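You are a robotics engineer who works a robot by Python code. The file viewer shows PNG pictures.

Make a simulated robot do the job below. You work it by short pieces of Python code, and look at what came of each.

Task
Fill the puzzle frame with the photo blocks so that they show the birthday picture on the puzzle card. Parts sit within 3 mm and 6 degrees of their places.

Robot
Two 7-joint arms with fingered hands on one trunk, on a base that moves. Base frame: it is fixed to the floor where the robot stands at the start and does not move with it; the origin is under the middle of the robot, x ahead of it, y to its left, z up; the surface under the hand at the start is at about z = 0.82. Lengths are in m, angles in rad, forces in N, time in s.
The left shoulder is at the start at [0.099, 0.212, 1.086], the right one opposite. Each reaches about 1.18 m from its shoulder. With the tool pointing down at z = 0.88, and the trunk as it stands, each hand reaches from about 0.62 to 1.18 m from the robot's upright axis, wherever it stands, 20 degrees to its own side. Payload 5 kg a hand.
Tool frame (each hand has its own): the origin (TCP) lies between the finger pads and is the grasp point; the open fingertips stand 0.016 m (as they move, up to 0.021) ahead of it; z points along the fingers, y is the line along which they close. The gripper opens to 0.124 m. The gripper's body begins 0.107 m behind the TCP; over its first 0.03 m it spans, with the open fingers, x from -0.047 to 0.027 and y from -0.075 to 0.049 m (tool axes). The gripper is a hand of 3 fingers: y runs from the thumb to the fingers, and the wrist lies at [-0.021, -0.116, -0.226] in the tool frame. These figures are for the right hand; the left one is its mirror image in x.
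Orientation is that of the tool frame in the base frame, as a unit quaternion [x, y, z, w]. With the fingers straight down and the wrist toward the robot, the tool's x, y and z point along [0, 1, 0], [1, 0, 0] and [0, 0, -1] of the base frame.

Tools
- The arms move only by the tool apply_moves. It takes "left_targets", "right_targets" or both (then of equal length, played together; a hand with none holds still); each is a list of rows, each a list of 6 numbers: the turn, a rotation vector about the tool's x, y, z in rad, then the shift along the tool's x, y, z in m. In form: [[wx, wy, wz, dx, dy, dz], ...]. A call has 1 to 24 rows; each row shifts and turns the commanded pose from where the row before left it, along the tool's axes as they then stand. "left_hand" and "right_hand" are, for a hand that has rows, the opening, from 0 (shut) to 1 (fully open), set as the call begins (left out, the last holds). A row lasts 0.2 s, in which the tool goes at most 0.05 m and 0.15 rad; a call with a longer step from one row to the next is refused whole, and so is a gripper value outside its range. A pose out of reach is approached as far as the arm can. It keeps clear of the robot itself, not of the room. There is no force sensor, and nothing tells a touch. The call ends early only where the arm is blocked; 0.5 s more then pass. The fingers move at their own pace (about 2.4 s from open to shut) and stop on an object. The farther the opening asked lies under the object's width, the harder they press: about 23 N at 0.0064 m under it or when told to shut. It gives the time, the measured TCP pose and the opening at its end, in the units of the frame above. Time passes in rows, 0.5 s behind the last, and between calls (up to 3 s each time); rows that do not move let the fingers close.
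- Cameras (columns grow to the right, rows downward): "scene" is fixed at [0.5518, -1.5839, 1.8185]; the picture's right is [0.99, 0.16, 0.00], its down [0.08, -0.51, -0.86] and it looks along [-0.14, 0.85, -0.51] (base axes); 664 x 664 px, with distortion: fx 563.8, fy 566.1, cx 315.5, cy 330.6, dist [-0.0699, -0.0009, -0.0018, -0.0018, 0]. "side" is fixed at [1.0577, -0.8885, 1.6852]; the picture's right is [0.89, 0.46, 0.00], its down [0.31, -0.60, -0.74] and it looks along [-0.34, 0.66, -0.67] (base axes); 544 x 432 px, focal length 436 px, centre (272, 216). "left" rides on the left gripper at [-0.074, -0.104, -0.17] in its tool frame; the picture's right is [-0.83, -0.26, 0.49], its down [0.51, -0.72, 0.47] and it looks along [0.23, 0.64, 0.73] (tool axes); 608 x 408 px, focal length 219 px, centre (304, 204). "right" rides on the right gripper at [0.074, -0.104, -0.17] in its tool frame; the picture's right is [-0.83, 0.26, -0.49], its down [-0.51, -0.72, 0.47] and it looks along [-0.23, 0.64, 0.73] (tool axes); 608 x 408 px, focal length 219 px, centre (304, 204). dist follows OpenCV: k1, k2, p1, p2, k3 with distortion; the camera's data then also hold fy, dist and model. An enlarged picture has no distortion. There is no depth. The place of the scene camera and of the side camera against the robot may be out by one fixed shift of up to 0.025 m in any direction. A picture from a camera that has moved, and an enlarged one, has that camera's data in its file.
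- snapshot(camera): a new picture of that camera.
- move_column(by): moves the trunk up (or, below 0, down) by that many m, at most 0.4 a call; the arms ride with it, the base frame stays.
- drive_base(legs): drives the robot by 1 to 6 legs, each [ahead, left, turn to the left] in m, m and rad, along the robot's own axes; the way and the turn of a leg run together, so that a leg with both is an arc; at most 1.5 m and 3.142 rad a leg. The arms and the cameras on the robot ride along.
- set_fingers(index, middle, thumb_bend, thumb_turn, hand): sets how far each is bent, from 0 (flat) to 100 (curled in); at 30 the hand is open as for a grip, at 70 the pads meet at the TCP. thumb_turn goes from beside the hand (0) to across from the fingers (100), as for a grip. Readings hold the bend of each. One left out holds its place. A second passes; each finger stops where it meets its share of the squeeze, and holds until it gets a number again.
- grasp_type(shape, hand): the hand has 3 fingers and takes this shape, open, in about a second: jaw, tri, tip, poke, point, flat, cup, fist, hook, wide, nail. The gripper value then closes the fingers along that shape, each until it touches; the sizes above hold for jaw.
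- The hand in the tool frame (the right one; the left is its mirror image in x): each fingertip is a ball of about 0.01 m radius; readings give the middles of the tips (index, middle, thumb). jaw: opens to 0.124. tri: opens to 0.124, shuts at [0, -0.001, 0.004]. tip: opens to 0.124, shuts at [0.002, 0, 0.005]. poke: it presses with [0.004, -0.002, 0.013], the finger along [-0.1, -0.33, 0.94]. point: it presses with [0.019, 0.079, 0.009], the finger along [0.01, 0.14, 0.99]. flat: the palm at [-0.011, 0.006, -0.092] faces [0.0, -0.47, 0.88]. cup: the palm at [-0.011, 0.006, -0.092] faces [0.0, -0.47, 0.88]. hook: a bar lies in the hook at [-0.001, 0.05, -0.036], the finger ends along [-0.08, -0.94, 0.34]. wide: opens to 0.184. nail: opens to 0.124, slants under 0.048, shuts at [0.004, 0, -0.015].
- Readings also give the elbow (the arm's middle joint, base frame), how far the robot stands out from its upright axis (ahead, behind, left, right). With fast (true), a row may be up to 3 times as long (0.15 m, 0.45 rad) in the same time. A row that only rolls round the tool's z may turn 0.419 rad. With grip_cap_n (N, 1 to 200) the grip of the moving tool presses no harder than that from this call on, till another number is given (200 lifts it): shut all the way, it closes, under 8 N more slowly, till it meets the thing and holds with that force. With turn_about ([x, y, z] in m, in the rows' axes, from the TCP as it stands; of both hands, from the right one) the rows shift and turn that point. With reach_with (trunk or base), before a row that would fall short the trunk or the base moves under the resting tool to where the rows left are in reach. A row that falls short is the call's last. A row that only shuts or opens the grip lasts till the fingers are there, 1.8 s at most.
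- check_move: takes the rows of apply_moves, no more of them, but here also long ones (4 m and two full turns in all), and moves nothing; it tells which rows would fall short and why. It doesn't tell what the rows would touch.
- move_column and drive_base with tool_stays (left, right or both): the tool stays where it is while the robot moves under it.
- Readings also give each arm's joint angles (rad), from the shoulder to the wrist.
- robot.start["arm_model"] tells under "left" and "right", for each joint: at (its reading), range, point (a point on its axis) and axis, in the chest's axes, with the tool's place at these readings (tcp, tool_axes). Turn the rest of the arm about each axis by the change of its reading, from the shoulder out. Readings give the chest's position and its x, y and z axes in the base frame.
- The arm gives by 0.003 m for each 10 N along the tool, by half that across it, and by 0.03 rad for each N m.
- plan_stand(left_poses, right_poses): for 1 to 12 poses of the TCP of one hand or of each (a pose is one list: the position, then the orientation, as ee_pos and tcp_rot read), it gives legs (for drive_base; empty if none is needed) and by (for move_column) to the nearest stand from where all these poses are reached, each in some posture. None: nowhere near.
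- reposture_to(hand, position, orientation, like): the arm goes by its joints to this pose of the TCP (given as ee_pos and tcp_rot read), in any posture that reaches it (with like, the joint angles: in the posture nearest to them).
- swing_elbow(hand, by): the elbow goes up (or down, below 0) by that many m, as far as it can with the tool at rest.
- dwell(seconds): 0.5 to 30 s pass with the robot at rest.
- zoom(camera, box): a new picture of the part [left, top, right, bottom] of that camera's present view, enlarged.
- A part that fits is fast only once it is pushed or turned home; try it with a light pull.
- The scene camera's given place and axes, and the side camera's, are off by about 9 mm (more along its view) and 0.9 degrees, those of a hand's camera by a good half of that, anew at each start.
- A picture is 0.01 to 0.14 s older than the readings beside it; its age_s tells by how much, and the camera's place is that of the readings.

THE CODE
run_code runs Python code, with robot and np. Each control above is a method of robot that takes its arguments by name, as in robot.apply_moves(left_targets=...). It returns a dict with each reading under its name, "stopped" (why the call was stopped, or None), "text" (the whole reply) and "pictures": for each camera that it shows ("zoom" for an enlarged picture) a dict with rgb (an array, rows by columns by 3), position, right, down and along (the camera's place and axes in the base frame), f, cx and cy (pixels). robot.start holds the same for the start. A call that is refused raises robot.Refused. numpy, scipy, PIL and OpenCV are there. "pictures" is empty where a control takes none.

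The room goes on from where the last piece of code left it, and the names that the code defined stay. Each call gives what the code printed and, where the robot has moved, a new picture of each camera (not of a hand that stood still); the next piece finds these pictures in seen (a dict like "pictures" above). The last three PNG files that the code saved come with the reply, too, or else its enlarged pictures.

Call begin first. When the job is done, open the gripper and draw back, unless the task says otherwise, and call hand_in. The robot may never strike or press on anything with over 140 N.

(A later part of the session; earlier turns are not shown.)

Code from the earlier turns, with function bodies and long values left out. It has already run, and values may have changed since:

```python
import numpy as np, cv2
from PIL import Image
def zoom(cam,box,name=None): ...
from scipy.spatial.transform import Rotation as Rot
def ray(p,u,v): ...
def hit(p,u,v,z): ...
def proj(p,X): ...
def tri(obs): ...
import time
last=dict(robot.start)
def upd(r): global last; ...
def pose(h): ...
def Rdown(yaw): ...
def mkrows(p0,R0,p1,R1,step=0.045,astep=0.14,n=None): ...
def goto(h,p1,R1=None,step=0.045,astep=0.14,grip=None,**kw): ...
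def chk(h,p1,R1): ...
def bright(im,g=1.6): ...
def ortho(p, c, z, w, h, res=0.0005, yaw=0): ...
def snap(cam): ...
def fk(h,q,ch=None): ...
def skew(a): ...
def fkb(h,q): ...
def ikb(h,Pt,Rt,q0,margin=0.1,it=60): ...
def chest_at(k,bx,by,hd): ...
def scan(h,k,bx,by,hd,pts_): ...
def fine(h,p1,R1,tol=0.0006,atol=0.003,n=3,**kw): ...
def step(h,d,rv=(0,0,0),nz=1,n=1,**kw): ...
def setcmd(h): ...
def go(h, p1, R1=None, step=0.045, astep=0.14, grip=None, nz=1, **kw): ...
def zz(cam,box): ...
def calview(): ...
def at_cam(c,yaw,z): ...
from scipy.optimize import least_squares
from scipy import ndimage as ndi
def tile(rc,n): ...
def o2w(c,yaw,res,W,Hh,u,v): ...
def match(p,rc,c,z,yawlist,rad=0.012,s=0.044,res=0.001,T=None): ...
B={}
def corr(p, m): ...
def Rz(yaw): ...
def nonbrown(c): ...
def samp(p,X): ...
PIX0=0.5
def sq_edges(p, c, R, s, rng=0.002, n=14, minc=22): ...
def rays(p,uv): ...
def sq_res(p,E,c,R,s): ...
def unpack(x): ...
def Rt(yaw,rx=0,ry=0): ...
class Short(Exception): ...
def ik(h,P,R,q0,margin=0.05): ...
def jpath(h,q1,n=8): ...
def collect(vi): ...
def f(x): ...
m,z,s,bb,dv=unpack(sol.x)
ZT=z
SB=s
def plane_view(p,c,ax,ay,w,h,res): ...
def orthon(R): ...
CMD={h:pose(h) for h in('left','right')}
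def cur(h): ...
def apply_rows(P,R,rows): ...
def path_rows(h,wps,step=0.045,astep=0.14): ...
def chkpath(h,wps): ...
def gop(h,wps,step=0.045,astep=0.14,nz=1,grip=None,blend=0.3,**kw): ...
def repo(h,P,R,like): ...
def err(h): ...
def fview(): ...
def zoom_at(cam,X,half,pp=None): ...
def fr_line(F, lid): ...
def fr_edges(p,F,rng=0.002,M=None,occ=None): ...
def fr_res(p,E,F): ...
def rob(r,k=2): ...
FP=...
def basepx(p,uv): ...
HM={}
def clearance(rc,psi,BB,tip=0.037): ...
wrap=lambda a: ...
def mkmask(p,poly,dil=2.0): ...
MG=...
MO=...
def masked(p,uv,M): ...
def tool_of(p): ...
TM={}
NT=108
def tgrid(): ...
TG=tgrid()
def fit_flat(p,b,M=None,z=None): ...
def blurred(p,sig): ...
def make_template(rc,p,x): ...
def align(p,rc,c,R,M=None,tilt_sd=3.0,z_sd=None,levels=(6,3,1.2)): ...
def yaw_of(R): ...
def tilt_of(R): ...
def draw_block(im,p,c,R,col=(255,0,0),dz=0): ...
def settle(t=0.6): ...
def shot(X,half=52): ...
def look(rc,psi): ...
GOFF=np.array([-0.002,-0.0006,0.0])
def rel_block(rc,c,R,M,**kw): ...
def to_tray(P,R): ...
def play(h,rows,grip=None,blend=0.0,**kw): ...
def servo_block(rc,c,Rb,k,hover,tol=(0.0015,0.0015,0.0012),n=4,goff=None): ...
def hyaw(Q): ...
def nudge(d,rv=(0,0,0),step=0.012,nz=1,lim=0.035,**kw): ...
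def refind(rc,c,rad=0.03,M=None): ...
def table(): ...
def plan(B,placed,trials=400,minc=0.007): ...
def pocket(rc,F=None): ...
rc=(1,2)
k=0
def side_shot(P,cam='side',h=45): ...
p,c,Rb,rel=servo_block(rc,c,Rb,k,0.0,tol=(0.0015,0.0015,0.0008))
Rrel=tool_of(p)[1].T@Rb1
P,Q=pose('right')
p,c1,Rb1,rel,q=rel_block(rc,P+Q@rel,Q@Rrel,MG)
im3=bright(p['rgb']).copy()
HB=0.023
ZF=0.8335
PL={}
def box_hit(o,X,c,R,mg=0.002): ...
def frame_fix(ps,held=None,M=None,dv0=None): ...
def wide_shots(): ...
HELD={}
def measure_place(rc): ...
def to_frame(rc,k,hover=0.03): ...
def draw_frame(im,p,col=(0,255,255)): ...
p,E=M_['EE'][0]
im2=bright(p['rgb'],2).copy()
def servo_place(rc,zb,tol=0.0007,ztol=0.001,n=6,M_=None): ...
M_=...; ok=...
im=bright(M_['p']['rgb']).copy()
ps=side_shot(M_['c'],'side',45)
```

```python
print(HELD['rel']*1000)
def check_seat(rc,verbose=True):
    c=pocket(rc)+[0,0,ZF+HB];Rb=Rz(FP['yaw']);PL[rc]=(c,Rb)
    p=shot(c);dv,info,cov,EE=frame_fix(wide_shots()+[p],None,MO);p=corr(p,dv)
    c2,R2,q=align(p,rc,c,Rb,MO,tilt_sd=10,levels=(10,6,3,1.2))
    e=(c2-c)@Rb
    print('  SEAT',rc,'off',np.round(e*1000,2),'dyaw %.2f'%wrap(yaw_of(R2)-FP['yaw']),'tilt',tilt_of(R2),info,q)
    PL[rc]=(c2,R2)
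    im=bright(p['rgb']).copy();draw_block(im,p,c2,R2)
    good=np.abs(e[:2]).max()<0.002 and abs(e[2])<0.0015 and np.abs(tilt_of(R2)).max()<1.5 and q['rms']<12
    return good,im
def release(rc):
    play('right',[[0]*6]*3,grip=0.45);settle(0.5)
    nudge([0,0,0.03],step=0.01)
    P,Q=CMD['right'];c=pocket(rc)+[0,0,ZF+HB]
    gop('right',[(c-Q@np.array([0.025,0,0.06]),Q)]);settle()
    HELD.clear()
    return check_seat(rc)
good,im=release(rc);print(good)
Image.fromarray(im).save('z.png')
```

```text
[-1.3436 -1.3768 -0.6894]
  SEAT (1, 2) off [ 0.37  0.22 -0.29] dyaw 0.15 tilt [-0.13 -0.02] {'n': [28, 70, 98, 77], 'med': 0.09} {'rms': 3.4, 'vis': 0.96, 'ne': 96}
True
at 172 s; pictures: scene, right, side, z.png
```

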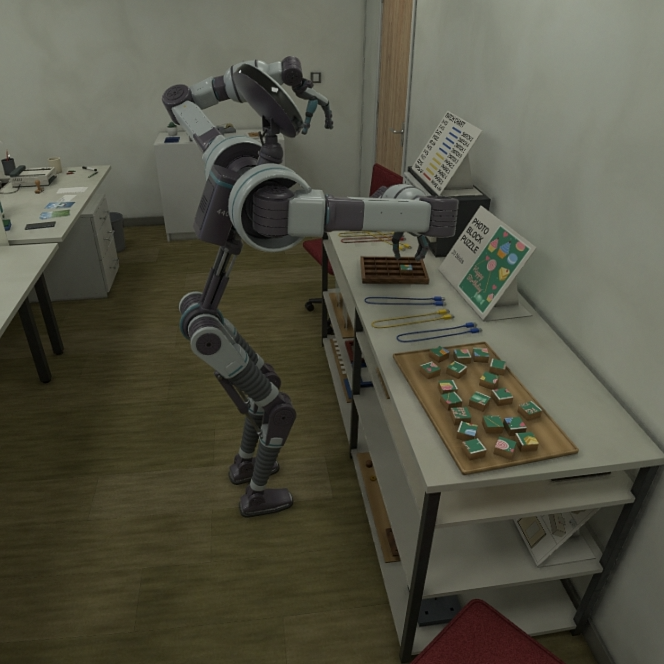

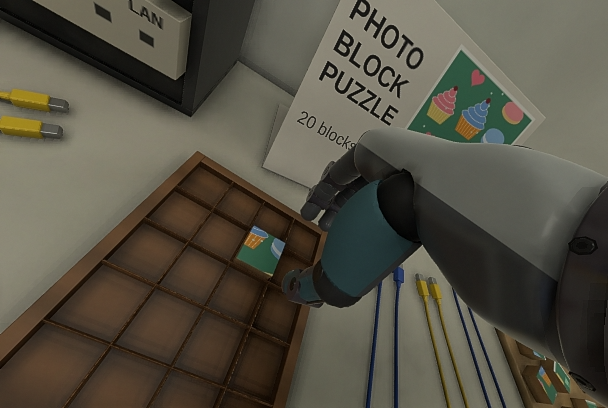

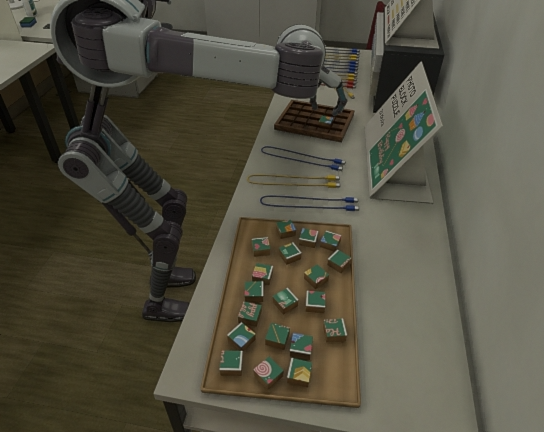

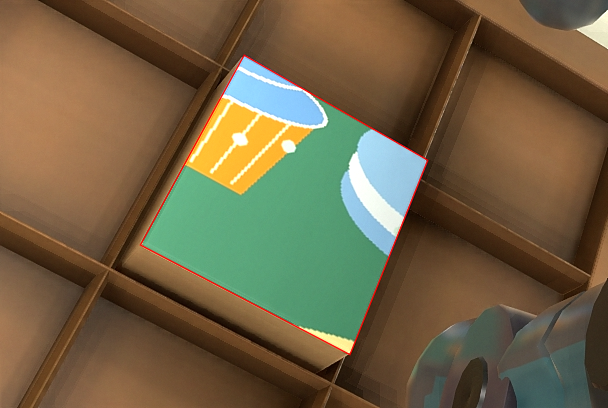

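```python
ZF=0.8332
def jq(): return np.round(last['right_joint angles'],2),np.round(last['right_elbow'],2)
def yaw_path(y0,y1,n): return [y0+(y1-y0)*(i+1)/n for i in range(n)]
def unwrap_yaw(y): return (y+120)%360-120
def go_tray(P,psi):
    p0,R0=CMD['right'];y0=unwrap_yaw(hyaw(R0));wps=[]
    if p0[2]<0.93: wps.append(([p0[0],p0[1],0.94],R0))
    if p0[1]>0.1:
        ym=np.clip(psi,0,80)
        wps+=[([min(p0[0],0.58),min(p0[1],0.45),0.95],Rdown(y0)),([0.63,0.22,0.95],Rdown((ym+y0)/2)),([0.70,0.0,0.95],Rdown(ym))];y0=ym
    mid=(np.array(wps[-1][0] if wps else p0)+P)/2
    wps+=[([max(mid[0],0.74),mid[1],0.95],Rdown((y0+psi)/2)),([P[0],P[1],0.945],Rdown(psi))]
    gop('right',wps,step=0.045,grip=0.45)
def pick(rc,k,depth=0.0,opening=0.45):
    b=B[rc];psi=unwrap_yaw(b[2]+90*k);cl=clearance(rc,psi,B)
    print('PICK',rc,'k',k,'psi',round(psi),'clear',round(cl*1000));assert cl>0.004
    go_tray(np.array([b[0],b[1],0.95])-Rdown(psi)[:,0]*0.035,psi)
    p,x=look(rc,psi)
    c=np.array([x[0],x[1],ZT]);psi=wrap(x[2]+90*k);R=Rdown(psi);goff=GOFF+[0,-0.0006,depth]
    gop('right',[(c-R@(goff+[0,0,0.022]),R)]);settle()
    p,c,Rb,rel=servo_block(rc,c,Rz(x[2]),k,0.022,tol=(0.002,0.002,0.004),goff=goff)
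    assert np.abs((rel-goff)[:2]).max()<0.003
    nudge(tool_of(p)[1]@(rel-goff),step=0.008);settle(0.5)
    p,c,Rb,rel=servo_block(rc,c,Rb,k,0.0,tol=(0.002,0.0018,0.0009),goff=goff,n=5)
    assert abs((rel-goff)[2])<0.0016
    play('right',[[0]*6]*2,grip=0.0,grip_cap_n=10);settle(0.5)
    assert 0.034<last['right_grip_width']<0.044,last['right_grip_width']
    p,c1,Rb1,rel,q=rel_block(rc,c,Rb,MG);Rrel=tool_of(p)[1].T@Rb1
    nudge([0,0,0.03],step=0.008);settle(0.5)
    P,Q=pose('right');p,c1,Rb1,rel2,q=rel_block(rc,P+Q@rel,Q@Rrel,MG)
    print('  lifted',np.round(rel2*1000,1),tilt_of(Rb1),q,last['right_grip_width'],*jq())
    assert np.linalg.norm(rel2-rel)<0.0015 and q['rms']<12
    HELD.update(rel=rel2,Rrel=tool_of(p)[1].T@Rb1,rc=rc,k=k);del B[rc]
def is_high(rc,k):
    nb=[(rc[0]+d,rc[1]) for d in(-1,1)] if k==0 else[(rc[0],rc[1]+d) for d in(-1,1)]
    return any(n in PL for n in nb)
def tipz(): return max(t[2] for t in last['right_fingertips'])
def lower(rc,k):
    if last['right_elbow'][2]<1.12: upd(robot.swing_elbow(hand='right',by=float(1.2-last['right_elbow'][2])));settle()
    tip_below_top=0.0153-HELD['rel'][2]
    if is_high(rc,k):
        zb=ZF+HB+0.0008+tip_below_top-HB-FP['zr']
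        M_,ok=servo_place(rc,zb+0.012,tol=0.0015,ztol=0.003);assert ok
        M_,ok=servo_place(rc,zb,tol=0.0006,ztol=0.0009,n=9,M_=M_)
    else:
        zb=0.0012+tip_below_top-HB
        M_,ok=servo_place(rc,0.016,tol=0.0015,ztol=0.003) if any(abs(o[0]-rc[0])<2 and abs(o[1]-rc[1])<2 for o in PL) else(None,True);assert ok
        M_,ok=servo_place(rc,0.004,tol=0.0008,ztol=0.0015,n=8,M_=M_);assert ok
        M_,ok=servo_place(rc,zb,tol=0.0012,ztol=0.0012,n=3,M_=M_)
    return M_,ok
def view(M_):
    im=bright(M_['p']['rgb']).copy();draw_block(im,M_['p'],M_['c'],M_['R']);draw_frame(im,M_['p']);return im
rc,k=(3,0),1
pick(rc,k);to_frame(rc,k);print(*jq())
M_=measure_place(rc);Image.fromarray(view(M_)).save('z.png')
```

```text
PICK (3, 0) k 1 psi 32 clear 15
look (3, 0) ncc 0.9 [  0.9329  -0.3396 -57.8835   0.8523] [24, 24, 24, 24] 0.017 moved [0.7 0.6] -0.0
  rel err [-1.7 -0.7  0.3] dyaw -0.26 tilt [0.02 0.07] {'rms': 1.7, 'vis': 0.75, 'ne': 56}
  rel err [2.8 1.3 0.5] dyaw -0.22 tilt [-0.07  0.11] {'rms': 1.8, 'vis': 0.73, 'ne': 42}
  rel err [-0.5  1.1  0.5] dyaw 0.11 tilt [ 0.03 -0.19] {'rms': 1.7, 'vis': 0.66, 'ne': 39}
  lifted [-2.4 -2.5  0.6] [ 1.   -1.08] {'rms': 2.2, 'vis': 0.56, 'ne': 29} 0.0369 [ 1.85  1.6  -1.79  1.47  1.81 -0.59 -0.31] [ 0.45 -0.54  1.26]
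[ 1.9   0.22 -1.77  1.67  1.2  -0.75  0.39] [0.64 0.05 1.22]
  to go [-0.07  1.33] dyaw -0.10 tilt [0.47 0.28] bottom 31.2 fix [ 0.1 -0.8  1.1] sd [0.07 0.11 0.14] {'n': [63, 28, 41, 52], 'med': 0.08} {'rms': 4.0, 'vis': 0.56, 'ne': 28, 'slip': 0.24}
at 195 s; pictures: scene, right, side, z.png
```

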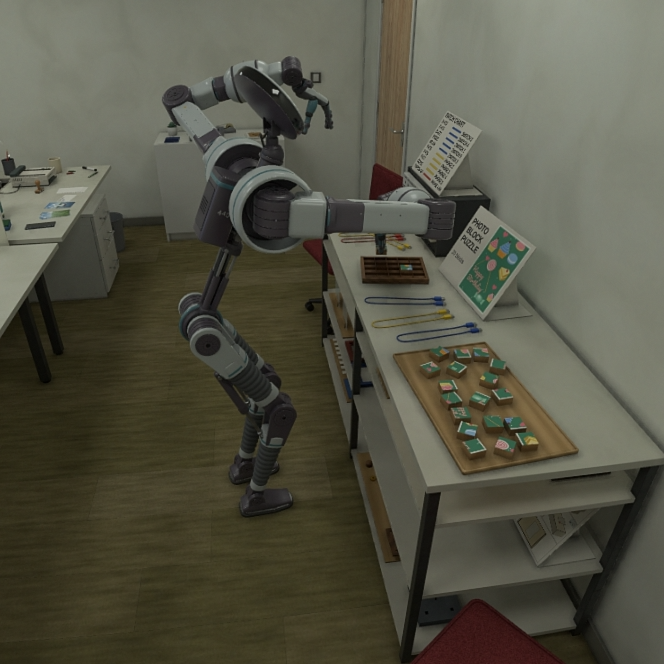

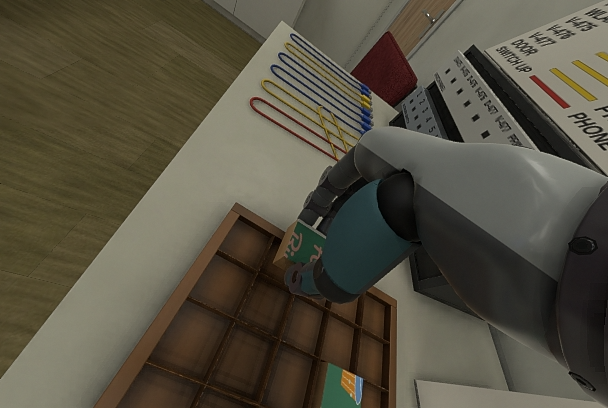

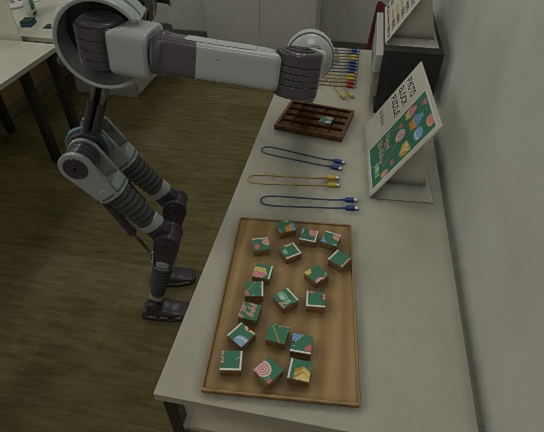

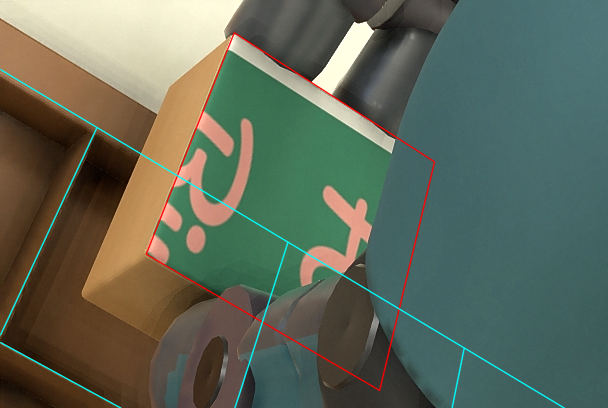

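```python
def finish(rc,k):
    M_,ok=lower(rc,k);v=view(M_)
    if not ok:
        Image.fromarray(v).save('z.png');raise Exception('not centred')
    good,im=release(rc)
    out=cv2.resize(np.hstack([v,im]),None,fx=0.6,fy=0.6,interpolation=cv2.INTER_AREA)
    IMS.append(out);Image.fromarray(np.vstack(IMS)).save('z.png')
    assert good,'not seated'
def do(rc,k,**kw):
    pick(rc,k,**kw);to_frame(rc,k);print('  at frame',*jq());finish(rc,k)
IMS=[]
finish(rc,k)
do((4,1),0)
```

```text
to go [-0.1   1.31] dyaw -0.10 tilt [0.47 0.26] bottom 31.2 fix [ 0.1 -0.8  1.1] sd [0.07 0.11 0.14] {'n': [63, 28, 41, 50], 'med': 0.09} {'rms': 4.2, 'vis': 0.56, 'ne': 28, 'slip': 0.04}
  to go [ 0.84 -0.23] dyaw -0.15 tilt [ 0.16 -0.27] bottom 4.7 fix [-0.2 -0.4  1.6] sd [0.06 0.09 0.15] {'n': [59, 21, 23, 40], 'med': 0.09} {'rms': 3.7, 'vis': 0.56, 'ne': 28, 'slip': 0.04}
  to go [-0.22 -0.24] dyaw -0.14 tilt [ 0.15 -0.15] bottom 4.6 fix [ 0.6 -1.2  1.2] sd [0.06 0.09 0.14] {'n': [59, 19, 27, 41], 'med': 0.09} {'rms': 3.9, 'vis': 0.56, 'ne': 28, 'slip': 0.03}
  to go [-0.86 -0.05] dyaw -0.01 tilt [ 0.18 -0.26] bottom -7.3 fix [ 0.7 -1.3 -0.2] sd [0.06 0.09 0.15] {'n': [58, 17, 26, 41], 'med': 0.1} {'rms': 4.1, 'vis': 0.56, 'ne': 28, 'slip': 0.13}
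  SEAT (3, 0) off [ 0.42 -0.32  0.16] dyaw 0.18 tilt [0.12 0.06] {'n': [65, 70, 41, 50], 'med': 0.04} {'rms': 1.8, 'vis': 0.96, 'ne': 89}
PICK (4, 1) k 0 psi -14 clear 15
look (4, 1) ncc 0.88 [  0.8678  -0.1437 -13.6198   0.8517] [21, 24, 24, 23] 0.03 moved [-2.6  0.6] 0.0
  rel err [1.8 0.7 0.7] dyaw -0.18 tilt [-0.02 -0.11] {'rms': 1.6, 'vis': 0.82, 'ne': 60}
  rel err [ 0.2 -0.  -1.4] dyaw -0.28 tilt [-0.04 -0.08] {'rms': 1.8, 'vis': 0.65, 'ne': 39}
  rel err [ 0.9 -0.2 -0.7] dyaw 0.2 tilt [-0.09 -0.11] {'rms': 1.9, 'vis': 0.68, 'ne': 40}
  lifted [-2.3  0.8  1.6] [-1.27 -0.79] {'rms': 2.0, 'vis': 0.56, 'ne': 30} 0.0408 [ 1.62  1.41 -1.57  1.92  0.71 -1.17  1.55] [ 0.52 -0.48  1.25]
  at frame [ 1.88 -0.02 -1.82  1.76  0.94 -1.74  2.21] [0.59 0.14 1.23]
  to go [-5.58  3.04] dyaw -0.75 tilt [-3.59 -4.53] bottom 23.8 fix [-0.7 -1.2  0.5] sd [0.12 0.09 0.21] {'n': [33, 57, 8, 23], 'med': 0.05} {'rms': 3.4, 'vis': 0.57, 'ne': 17, 'slip': 7.09}
  to go [-2.86  2.34] dyaw 0.67 tilt [-5.16  1.34] bottom 11.4 fix [-0.6 -1.1  2.5] sd [0.15 0.11 0.22] {'n': [27, 55, 6, 25], 'med': 0.15} {'rms': 3.1, 'vis': 0.59, 'ne': 19, 'slip': 6.81}
  to go [-4.24  1.09] dyaw -1.01 tilt [-7.63 -4.68] bottom 6.3 fix [ 1.2 -0.2  2.1] sd [0.15 0.11 0.24] {'n': [25, 53, 5, 10], 'med': 0.06} {'rms': 3.5, 'vis': 0.61, 'ne': 17, 'slip': 10.58}
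Traceback (most recent call last):
  File "code39", line 3, in finish
    M_,ok=lower(rc,k);v=view(M_)
          ~~~~~^^^^^^
  File "code38", line 48, in lower
    M_,ok=servo_place(rc,0.016,tol=0.0015,ztol=0.003) if any(abs(o[0]-rc[0])<2 and abs(o[1]-rc[1])<2 for o in PL) else(None,True);assert ok
          ~~~~~~~~~~~^^^^^^^^^^^^^^^^^^^^^^^^^^^^^^^^
  File "code36", line 12, in servo_place
    nudge(M_['e']*g+[0,0,dz],rv,step=0.008);settle(0.5);M_=None
    ~~~~~^^^^^^^^^^^^^^^^^^^^^^^^^^^^^^^^^^
  File "code29", line 6, in nudge
    assert np.linalg.norm(rv)<np.radians(6),('turn too large',np.degrees(rv))
           ^^^^^^^^^^^^^^^^^^^^^^^^^^^^^^^^
AssertionError: ('turn too large', array([-3.7415,  6.1056, -0.8085]))
at 229 s; pictures: scene, right, side, z.png
```

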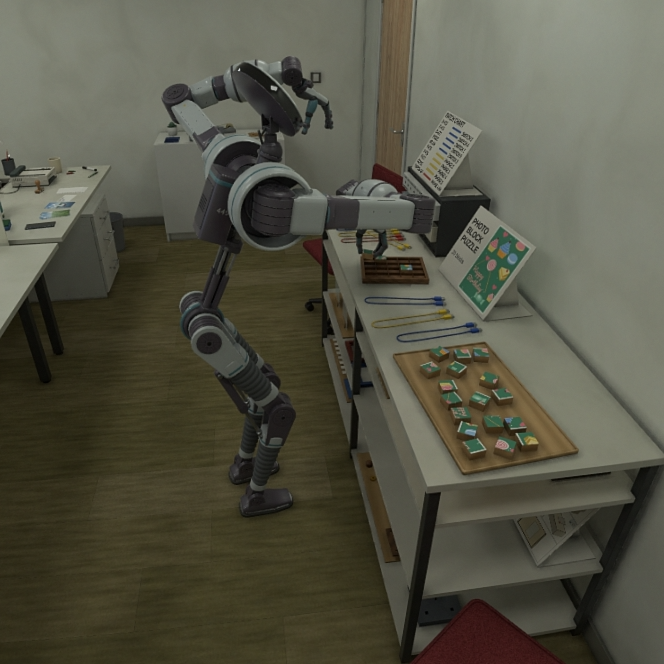

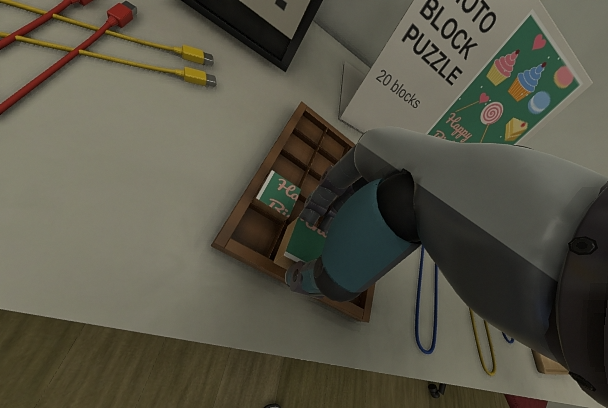

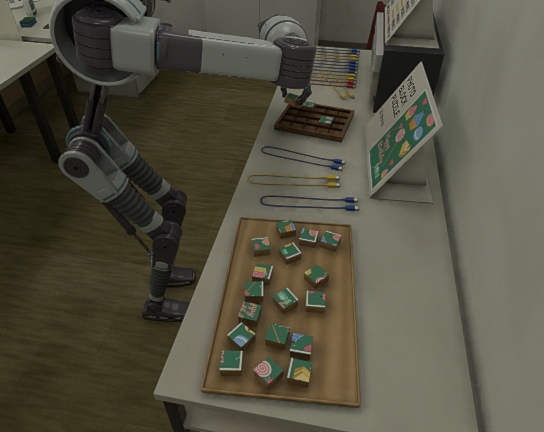

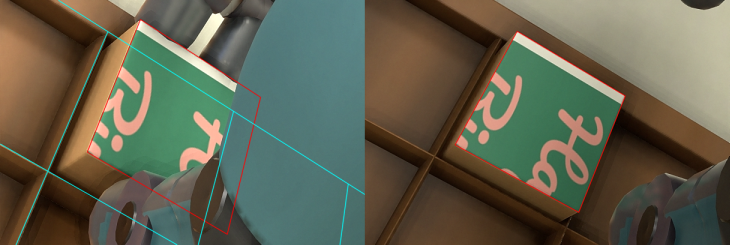

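```python
P,Q=pose('right');print(P,tilt_of(Q),hyaw(Q),last['right_grip_width'],last['right_fingertips'],HELD['rel']*1000)
p=shot(P);P,Q=tool_of(p)
im=bright(p['rgb'],2).copy();draw_block(im,p,P+Q@HELD['rel'],Q@HELD['Rrel'])
draw_block(im,p,P+Q@np.array([-0.0023,-0.0013,0.0]),Q@Rdown(0).T,(0,255,255))
ps=side_shot(P,'side',45)
Image.fromarray(np.hstack([im,cv2.resize(bright(ps['rgb'],2),(514,408)),cv2.resize(bright(TM[(4,1)]),(200,408))])).save('z.png')
```

```text
[0.418  0.5171 0.8952] [-8.09 -3.98] 7.076609051204007 0.0377 [[0.0074, 0.0286, 0.0052], [-0.0161, 0.0285, 0.0047], [0.0003, -0.031, 0.0039]] [-8.8089 12.6211 21.9649]
at 229 s; pictures: z.png
```

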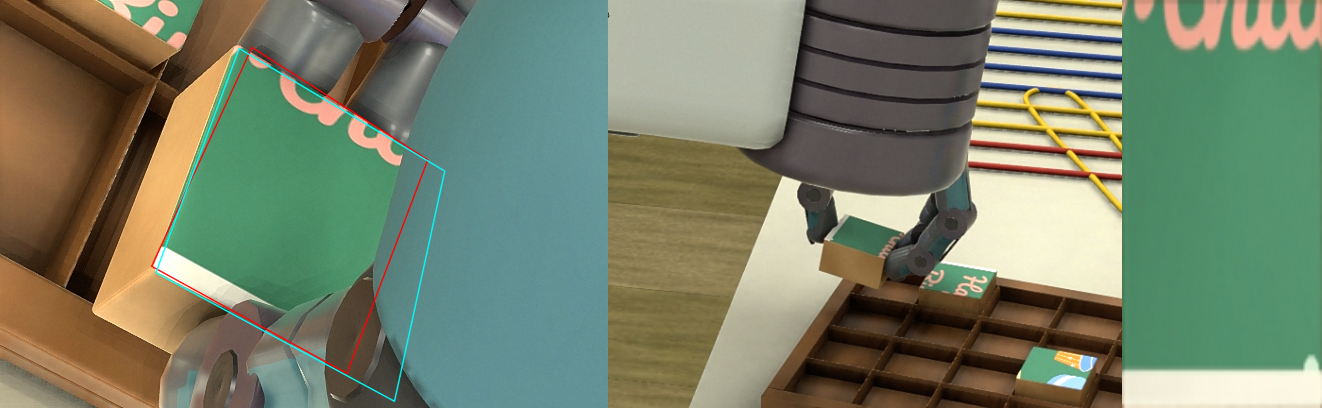

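```python
def thumbmask(p,poly,dil=1.2):
    M=np.zeros((408*4,608*4),np.uint8)
    cv2.fillPoly(M,[np.round(basepx(p,np.array(poly,float))*4).astype(np.int32)],1)
    k=int(dil*4)*2+1
    return cv2.dilate(M,cv2.getStructuringElement(cv2.MORPH_ELLIPSE,(k,k)))
MGB=thumbmask(HM[0.36][0],[(490,0),(440,70),(412,115),(402,147),(385,222),(360,240),(325,249),(298,246),(268,256),(245,280),(236,320),(243,352),(262,378),(340,402),(340,408),(608,408),(608,0)])
def align(p,rc,c,R,M=None,tilt_sd=3.0,z_sd=None,levels=(6,3,1.2),prior=None):
    # prior: (sd mm, sd deg) on the pose given; else flatness prior
    T0=TM[rc];c0=c.copy();R0=R.copy()
    pxmm=p['f']/((c-p['position'])@p['along'])/1000*0.85
    x=np.zeros(6)
    def P(x): return c0+x[:3]/1000,Rot.from_rotvec(np.radians(x[3:])).as_matrix()@R0
    for sig in levels:
        q=blurred(p,sig);st=max(np.sqrt(max(sig**2-0.64,0.01))/pxmm/(SB*1000/NT),0.01)
        T=cv2.GaussianBlur(T0.astype(np.float32),(0,0),st)
        c,R=P(x);mg=max(0.0006,1.3*sig/pxmm/1000)
        sel=(np.abs(TG[...,:2]).max(-1)<SB/2-mg)
        if sig>2: sel[1::2]=False;sel[:,1::2]=False
        G=TG[sel];Tv=T[sel].ravel();X=c+G@R.T;uv=proj(p,X)
        ok=samp(q,X)[1]&~masked(p,uv,M)
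        for d in((1,0),(-1,0),(0,1),(0,-1)): ok&=~masked(p,uv+np.array(d)*sig*1.5,M)
        G=G[ok];Tv=T[sel][ok].ravel()
        E=sq_edges(p,c,R,SB,0.0008,n=24) if sig<2 else np.zeros((0,3));E=E[~masked(p,E[:,1:],M)]
        Bs=np.repeat(np.stack([np.ones(len(G)),G[:,0]/SB,G[:,1]/SB],1),3,0);C3=np.tile(np.eye(3),(len(G),1))
        def I(x):
            c,R=P(x);uv=(proj(p,c+G@R.T)-PIX0)
            return np.stack([ndi.map_coordinates(q['rgb'][...,k],[uv[:,1],uv[:,0]],order=1,mode='nearest') for k in range(3)],1).ravel()
        w=np.ones(len(Tv));wl=1.0 if sig<2 else 0.35
        for it in range(12):
            I0=I(x);J=np.stack([(I(x+0.05*e)-I(x-0.05*e))/0.1 for e in np.eye(6)],1)
            A=np.concatenate([I0[:,None]*Bs,C3],1)
            ga=np.linalg.lstsq(A*w[:,None],Tv*w,rcond=None)[0];r=A@ga-Tv
            w=1/np.sqrt(1+(r/12)**2);sc=wl/(6*np.sqrt(12.))
            rows=[np.concatenate([J*(Bs@ga[:3])[:,None],A],1)*(w*sc)[:,None]];res=[r*w*sc]
            if len(E):
                fe=lambda x:sq_res(p,E,*P(x),SB)/0.0002
                e0=fe(x);we=1/np.sqrt(1+e0**2)
                rows.append(np.concatenate([np.stack([(fe(x+0.05*e)-e0)/0.05 for e in np.eye(6)],1),np.zeros((len(E),6))],1)*we[:,None]);res.append(e0*we)
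            if prior is None:
                n_=P(x)[1][:,2];pr=np.zeros((3,12));pr[0,3]=pr[1,4]=1/tilt_sd;pr[2,2]=1/(z_sd or 5)
                rows.append(pr);res.append(np.array([np.degrees(-n_[1])/tilt_sd,np.degrees(n_[0])/tilt_sd,x[2]/(z_sd or 5)]))
            else:
                s6=np.array(prior,float);rows.append(np.concatenate([np.diag(1/s6),np.zeros((6,6))],1));res.append(x/s6)
            dx=-np.linalg.lstsq(np.concatenate(rows),np.concatenate(res),rcond=None)[0][:6]
            x=x+dx
            if np.abs(dx).max()<0.01: break
    c,R=P(x)
    return c,R,dict(rms=round(float(np.sqrt(np.mean(r**2))),1),vis=round(len(G)/NT**2,2),ne=len(E))
rel0=np.array([-0.0016,-0.0013,-0.0005]);Rr0=Rdown(0).T
for pr in [(10,10,10,10,10,10),(1,1,0.5,0.5,0.5,1)]:
    c,Rb,q=align(p,(4,1),P+Q@rel0,Q@Rr0,MGB,prior=pr);print(Q.T@(c-P)*1000,np.degrees(Rot.from_matrix(Q.T@Rb@Rr0.T).as_rotvec()),q)
im=bright(p['rgb'],2).copy();draw_block(im,p,c,Rb);draw_block(im,p,c,Rb,(255,255,0),HB)
uu,vv=np.meshgrid(np.arange(608),np.arange(408));mk=masked(p,np.stack([uu.ravel(),vv.ravel()],1).astype(float),MGB).reshape(408,608);im[cv2.Canny(mk.astype(np.uint8)*255,50,100)>0]=(0,0,255)
Image.fromarray(im).save('z.png')
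```

```text
[-1.6221 -0.9142 -0.1231] [-0.5765  0.1943 -0.1154] {'rms': 3.9, 'vis': 0.65, 'ne': 34}
[-1.5298 -1.0839 -0.394 ] [-0.4298  0.2303 -0.1281] {'rms': 3.9, 'vis': 0.64, 'ne': 33}
at 229 s; pictures: z.png
```

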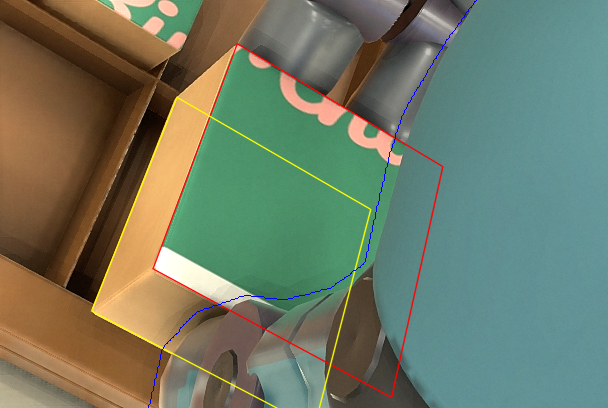

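```python
PRI=(1,1,0.6,0.6,0.6,1)
def held_pose(rc):
    P,Q=pose('right');rel,Rrel=HELD['rel0'],HELD['Rrel0']
    p=shot(P+Q@rel);P,Q=tool_of(p)
    c,Rb,q=align(p,rc,P+Q@rel,Q@Rrel,MGB,prior=PRI)
    rel2=Q.T@(c-P);q['slip']=round(float(np.linalg.norm(rel2-rel))*1000,2);q['turn']=round(float(np.degrees(Rot.from_matrix(Q.T@Rb@Rrel.T).magnitude())),2)
    HELD['rel'],HELD['Rrel']=rel2,Q.T@Rb
    if not(q['rms']<14 and q['slip']<2 and q['turn']<3):
        im=bright(p['rgb']).copy();draw_block(im,p,c,Rb);Image.fromarray(im).save('z.png');raise Exception('held block off '+str(q))
    return p,c,Rb,q
VERB=False
def measure_place(rc):
    p,c,Rb,q=held_pose(rc);P,Q=tool_of(p);rel2=HELD['rel']
    dv,info,cov,EE=frame_fix(wide_shots()+[p],(c,Rb),MG)
    p2=corr(p,dv);P2,Q2=tool_of(p2);c=P2+Q2@rel2;Rb=Q2@HELD['Rrel']
    bot=c-Rb[:,2]*HB;e=pocket(rc)-(c-Rb[:,2]*HB*0.8);e[2]=0
    Jx=np.stack([(lambda t:t[0]+t[1]@rel2)(tool_of(corr(p,dv+1e-4*u)))-c for u in np.eye(6)],1)/1e-4;sd=np.sqrt(np.diag(Jx@cov@Jx.T))
    dy=wrap(FP['yaw']-yaw_of(Rb))
    print('  go',np.round(e@Rz(FP['yaw'])*1000,1)[:2],'dyaw %.1f'%dy,'tilt',np.round(tilt_of(Rb),1),'bot %.1f'%((bot[2]-FP['zr'])*1000),'fix',np.round((P2-P)*1000,1),'sd %.2f'%(sd.max()*1000),info['n'],info['med'],'slip',q['slip'],q['turn'])
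    assert info['med']<0.3 and np.abs(P2-P).max()<0.005
    return dict(p=p2,c=c,R=Rb,e=e,dy=dy,bot=bot[2],P=P2,Q=Q2,EE=EE,dv=dv)
def pick(rc,k,depth=0.0):
    b=B[rc];psi=unwrap_yaw(b[2]+90*k);cl=clearance(rc,psi,B)
    print('PICK',rc,'k',k,'psi',round(psi),'clear',round(cl*1000));assert cl>0.004
    go_tray(np.array([b[0],b[1],0.95])-Rdown(psi)[:,0]*0.035,psi)
    p,x=look(rc,psi)
    c=np.array([x[0],x[1],ZT]);psi=wrap(x[2]+90*k);R=Rdown(psi);goff=GOFF+[0,-0.0006,depth]
    gop('right',[(c-R@(goff+[0,0,0.022]),R)]);settle()
    p,c,Rb,rel=servo_block(rc,c,Rz(x[2]),k,0.022,tol=(0.002,0.002,0.004),goff=goff)
    assert np.abs((rel-goff)[:2]).max()<0.003
    nudge(tool_of(p)[1]@(rel-goff),step=0.008);settle(0.5)
    p,c,Rb,rel=servo_block(rc,c,Rb,k,0.0,tol=(0.002,0.0018,0.0009),goff=goff,n=5)
    assert abs((rel-goff)[2])<0.0016
    Rrel=tool_of(p)[1].T@Rb
    play('right',[[0]*6]*2,grip=0.0,grip_cap_n=10);settle(0.5)
    assert 0.034<last['right_grip_width']<0.044,last['right_grip_width']
    p=shot(c);P,Q=tool_of(p);c1,Rb1,q=align(p,rc,P+Q@rel,Q@Rrel,MGB,prior=(2,2,0.3,0.3,0.3,2))
    HELD.update(rel0=Q.T@(c1-P),Rrel0=Q.T@Rb1,rc=rc,k=k)
    nudge([0,0,0.03],step=0.008);settle(0.5)
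    p,c1,Rb1,q=held_pose(rc);del B[rc]
    print('  lifted',np.round(HELD['rel']*1000,1),tilt_of(Rb1),q,last['right_grip_width'],*jq())
HELD.update(rel0=Q.T@(c-P),Rrel0=Q.T@Rb,rel=Q.T@(c-P),Rrel=Q.T@Rb)
rc,k=(4,1),0
Qn=Rz(FP['yaw'])@HELD['Rrel'].T
gop('right',[(pocket(rc)+[0,0,FP['zr']+HB+0.03]-Qn@HELD['rel'],Qn)],astep=0.05);settle()
IMS=[];finish(rc,k)
```

```text
go [ 1.5 -0.4] dyaw -0.0 tilt [-0.  -0.3] bot 31.4 fix [ 0.1 -1.9  1.7] sd 0.21 [31, 58, 6, 26] 0.04 slip 0.11 0.4
  go [-0.5  0.8] dyaw -0.1 tilt [ 0.  -0.4] bot 17.2 fix [ 0.7 -2.6  0.8] sd 0.21 [29, 58, 7, 10] 0.04 slip 0.1 0.43
  go [-0.3  0.4] dyaw 0.0 tilt [-0.1  0.3] bot 3.5 fix [-0.3 -1.2  1.5] sd 0.20 [30, 57, 10, 11] 0.05 slip 0.07 0.3
  go [-0.2  0.1] dyaw -0.0 tilt [-0.1  0.4] bot -7.1 fix [0.4 0.1 0.3] sd 0.20 [29, 57, 5, 11] 0.05 slip 0.09 0.25
  SEAT (4, 1) off [ 0.02 -0.2   0.01] dyaw 0.18 tilt [-0.13 -0.06] {'n': [46, 53, 34, 48], 'med': 0.1} {'rms': 2.5, 'vis': 0.96, 'ne': 96}
at 241 s; pictures: scene, right, side, z.png
```

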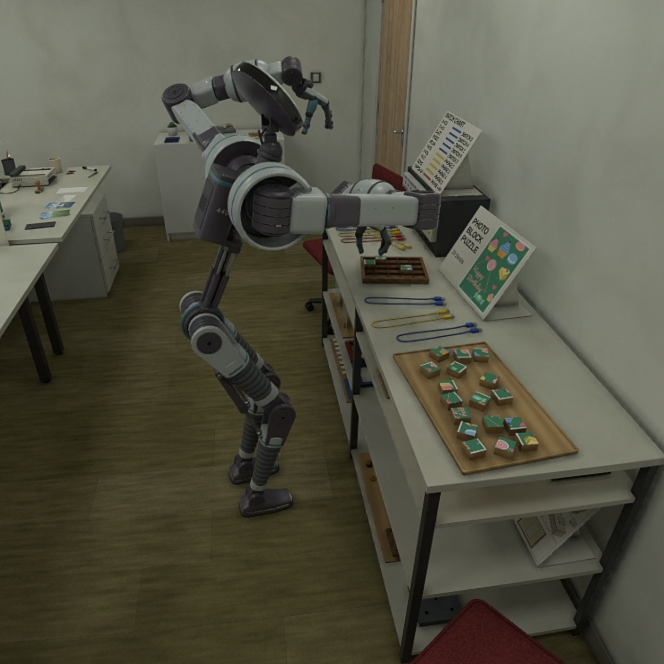

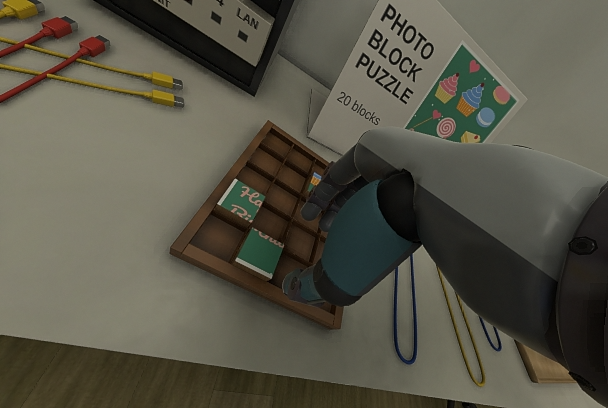

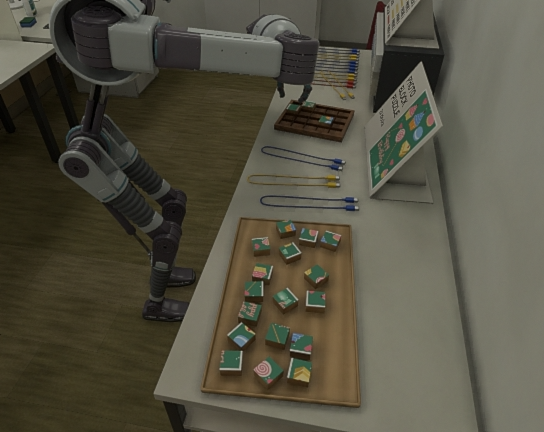

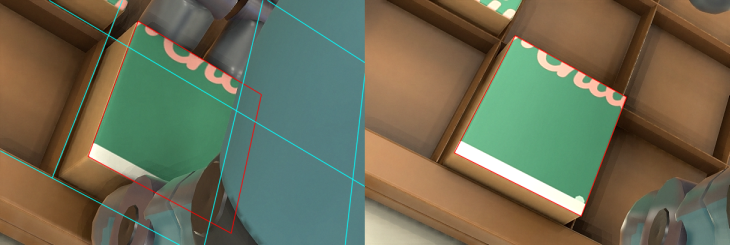

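```python
GOFF=np.array([-0.003,-0.0006,0.0])
def frame_fix(ps,held=None,M=None,dv0=None,skip=None):
    boxes={**PL,**({'h':held} if held is not None else{})}
    def occ(p,X,ex=None):
        o=np.zeros(len(X),bool)
        for key,(c,R) in boxes.items():
            if key!=ex: o|=box_hit(p['position'],X,c,R,0.004 if key=='h' else 0.0012)
        return o
    dv=np.zeros(6) if dv0 is None else dv0
    for rng in(0.003,0.0012):
        EE=[(p,fr_edges(corr(p,dv),FP,rng,M,occ)) for p in ps];EE=[e for e in EE if len(e[1])]
        EB=[]
        if rng<0.002:
            for p in ps:
                q=corr(p,dv)
                for key,(c,R) in PL.items():
                    if key==skip or key not in SEATED: continue
                    u,v=proj(q,c)[0]
                    if not(-60<u<668 and -60<v<468) or np.linalg.norm(c-q['position'])>0.32: continue
                    E=sq_edges(q,c,R,SB,0.001,n=6)
                    if len(E)==0: continue
                    d=rays(q,E[:,1:]);X=q['position']+d*((c[2]-q['position'][2])/d[:,2])[:,None]
                    E=E[~masked(q,E[:,1:],M)&~occ(q,X+[0,0,0.0015],key)]
                    if len(E): EB.append((p,E,c,R))
        def res(d):
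            Q={id(p):corr(p,d) for p in ps}
            return np.concatenate([fr_res(Q[id(p)],E,FP) for p,E in EE]),np.concatenate([sq_res(Q[id(p)],E,c,R,SB) for p,E,c,R in EB]+[np.zeros(0)])
        def ff(d):
            a,b=res(d);return np.concatenate([rob(a/0.0002,1.5)*0.5,rob(b/0.0003,1.5)*0.4,d/[.002,.002,.002,.002,.002,.002]])
        so=least_squares(ff,dv,x_scale=1e-3);dv=so.x
    E=np.concatenate([e[1] for e in EE]);a,b=res(dv)
    info=dict(n=[int(((E[:,0]<2)&(E[:,1]==a_)).sum()) for a_ in(0,1)]+[int(((E[:,0]==2)&(E[:,1]==a_)).sum()) for a_ in(0,1)]+[len(b)],med=round(float(np.median(np.abs(np.concatenate([a,b]))))*1000,2))
    return dv,info,np.linalg.inv(so.jac.T@so.jac),EE
SEATED=set(PL)
def check_seat(rc):
    c=pocket(rc)+[0,0,ZF+HB];Rb=Rz(FP['yaw']);PL[rc]=(c,Rb)
    p=shot(c);dv,info,cov,EE=frame_fix(wide_shots()+[p],None,MO,skip=rc);p=corr(p,dv)
    c2,R2,q=align(p,rc,c,Rb,MO,tilt_sd=10,levels=(10,6,3,1.2))
    e=(c2-c)@Rb
    print('  SEAT',rc,'off',np.round(e*1000,2),'dyaw %.2f'%wrap(yaw_of(R2)-FP['yaw']),'tilt',tilt_of(R2),info,q)
    im=bright(p['rgb']).copy();draw_block(im,p,c2,R2)
    good=np.abs(e[:2]).max()<0.002 and abs(e[2])<0.0012 and np.abs(tilt_of(R2)).max()<1.2 and q['rms']<12
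    PL[rc]=(c2,R2)
    if good:
        c3,R3,_=align(p,rc,np.array([c2[0],c2[1],c[2]]),Rz(yaw_of(R2)),MO,prior=(1,1,0.1,0.05,0.05,1),levels=(3,1.2));PL[rc]=(c3,R3);SEATED.add(rc)
    return good,im
IMS=[];t0=time.time();do((0,3),1);print(time.time()-t0)
```

```text
PICK (0, 3) k 1 psi 102 clear 14
look (0, 3) ncc 0.88 [ 0.7651 -0.1037 12.2477  0.8516] [24, 7, 24, 24] 0.02 moved [0.7 0.2] -0.1
  rel err [1.9 0.7 1.8] dyaw 0.12 tilt [ 0.04 -0.23] {'rms': 5.7, 'vis': 0.81, 'ne': 59}
  rel err [ 0.1  0.2 -0.6] dyaw 0.18 tilt [ 0.13 -0.17] {'rms': 4.7, 'vis': 0.64, 'ne': 39}
  lifted [-3.2 -0.5 -0.9] [-1.03  2.1 ] {'rms': 6.5, 'vis': 0.61, 'ne': 34, 'slip': 0.38, 'turn': 0.7} 0.0387 [ 2.09  1.44 -2.08  1.76  2.18 -0.88 -1.3 ] [ 0.51 -0.49  1.28]
  at frame [ 1.99  0.51 -1.95  1.67  1.62 -0.52 -0.08] [ 0.67 -0.1   1.28]
  go [0.6 4.4] dyaw 0.8 tilt [-1.1 -0.8] bot 30.2 fix [0.2 0.3 1. ] sd 0.21 [27, 84, 57, 15, 65] 0.05 slip 1.04 1.76
  go [-1.6 -1.8] dyaw 0.4 tilt [-0.7 -0.1] bot 17.4 fix [-1.1 -0.5  1.8] sd 0.21 [22, 78, 57, 14, 64] 0.07 slip 1.13 1.91
  go [ 0.2 -0.3] dyaw 0.1 tilt [-0.1  0.2] bot 15.6 fix [-0.1  0.7  1.2] sd 0.22 [24, 76, 38, 20, 63] 0.07 slip 1.18 2.08
  go [ 0.  -0.4] dyaw 0.1 tilt [-0.   0.1] bot 4.0 fix [-0.4 -1.1  2.8] sd 0.24 [18, 73, 42, 22, 47] 0.09 slip 1.15 2.03
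Traceback (most recent call last):
  File "code38", line 50, in lower
    M_,ok=servo_place(rc,zb,tol=0.0012,ztol=0.0012,n=3,M_=M_)
          ~~~~~~~~~~~^^^^^^^^^^^^^^^^^^^^^^^^^^^^^^^^^^^^^^^^
  File "code36", line 6, in servo_place
    if M_ is None: M_=measure_place(rc)
                      ~~~~~~~~~~~~~^^^^
  File "code42", line 14, in measure_place
    p,c,Rb,q=held_pose(rc);P,Q=tool_of(p);rel2=HELD['rel']
             ~~~~~~~~~^^^^
  File "code42", line 10, in held_pose
    im=bright(p['rgb']).copy();draw_block(im,p,c,Rb);Image.fromarray(im).save('z.png');raise Exception('held block off '+str(q))
                                                                                       ^^^^^^^^^^^^^^^^^^^^^^^^^^^^^^^^^^^^^^^^^
Exception: held block off {'rms': 5.8, 'vis': 0.59, 'ne': 37, 'slip': 2.97, 'turn': 4.13}
at 264 s; pictures: scene, right, side, z.png
```

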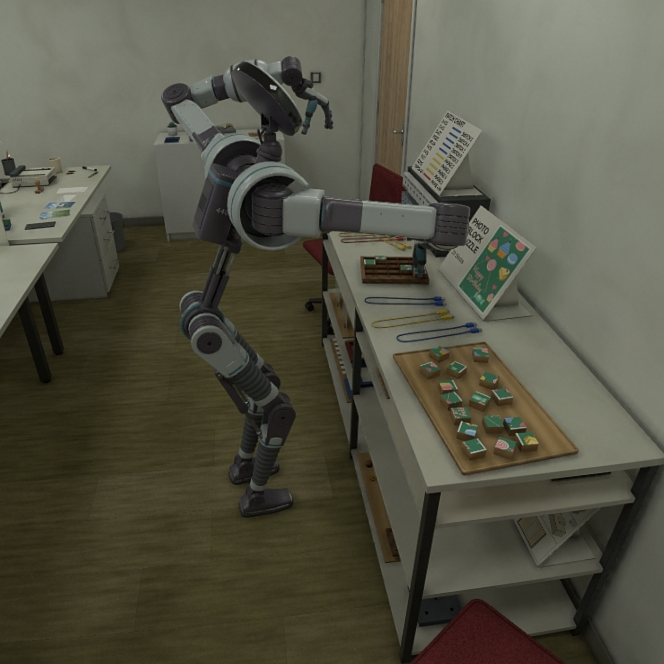

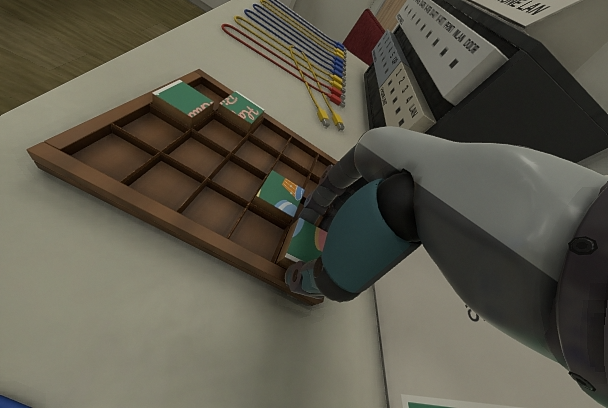

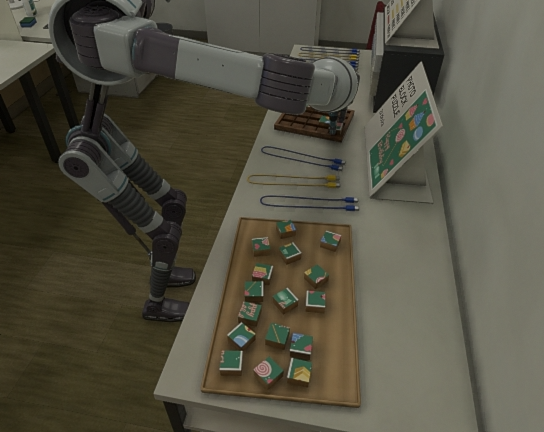

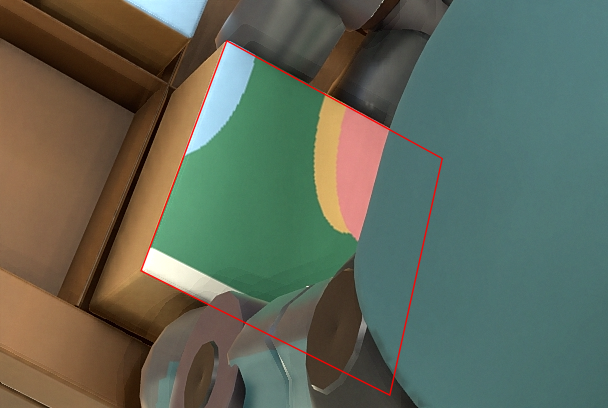

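```python
rc,k=(0,3),1
print(HELD['rel0']*1000,HELD['rel']*1000,np.degrees(Rot.from_matrix(HELD['Rrel']@HELD['Rrel0'].T).as_rotvec()),last['right_fingertips'],last['right_grip_width'],err('right'))
HELD['rel0'],HELD['Rrel0']=HELD['rel'],HELD['Rrel']
M_=measure_place(rc);print(M_['P'],HELD['rel']*1000)
im=view(M_);draw_block(im,M_['p'],M_['c'],M_['R'],(255,255,0),HB)
ps=side_shot(M_['c'],'side',45);p2=side_shot(M_['c'],'scene',50)
Image.fromarray(np.hstack([im,cv2.resize(bright(ps['rgb'],2),(514,408)),cv2.resize(bright(p2['rgb'],2.2),(408,408))])).save('z.png')
```

```text
[-3.2095 -0.1951 -0.6492] [-2.7337 -2.3469 -2.6348] [-3.1075 -2.6516 -0.6143] [[0.0083, 0.0278, 0.0047], [-0.0147, 0.0295, 0.0041], [-0.001, -0.0317, 0.0039]] 0.0389 (array([0., 0., 0.]), array([ 0.2 , -0.06, -0.1 ]))
  go [-0.4 -0.2] dyaw -1.3 tilt [-0.9 -4. ] bot -1.1 fix [1.1 0.3 0.5] sd 0.25 [15, 73, 42, 22, 54] 0.12 slip 0.43 0.57
[0.6237 0.4427 0.8649] [-2.8464 -2.0877 -2.3062]
at 264 s; pictures: z.png
```

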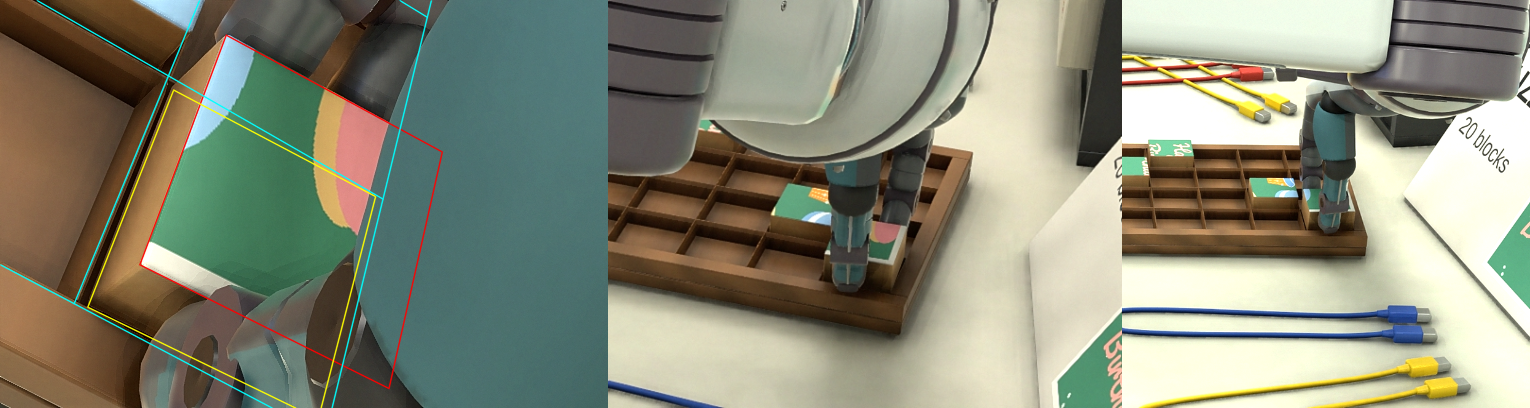

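```python
nudge([0,0,0.007],step=0.003);settle()
PRI=(2,2,2,2,2,2)
M_=measure_place(rc);print(HELD['rel']*1000)
HELD['rel0'],HELD['Rrel0']=HELD['rel'],HELD['Rrel'];PRI=(1,1,0.6,0.6,0.6,1)
M_,ok=servo_place(rc,0.003,tol=0.0006,ztol=0.0015,n=8,M_=M_);print(ok)
im0=bright(M_['p']['rgb'],2.2).copy()
im=im0.copy();draw_block(im,M_['p'],M_['c'],M_['R']);draw_block(im,M_['p'],M_['c'],M_['R'],(255,255,0),HB);draw_frame(im,M_['p'])
Image.fromarray(cv2.resize(np.hstack([im0[30:380,40:340],im[30:380,40:340]]),None,fx=2,fy=2,interpolation=cv2.INTER_CUBIC)).save('z.png')
```

```text
go [-0.3 -0.2] dyaw -0.5 tilt [-1.4 -2.5] bot 2.0 fix [ 0.2 -0.1  1.3] sd 0.25 [17, 71, 39, 18, 45] 0.07 slip 1.34 1.57
[-2.7368 -1.5791 -1.5376]
True
at 266 s; pictures: scene, right, side, z.png
```

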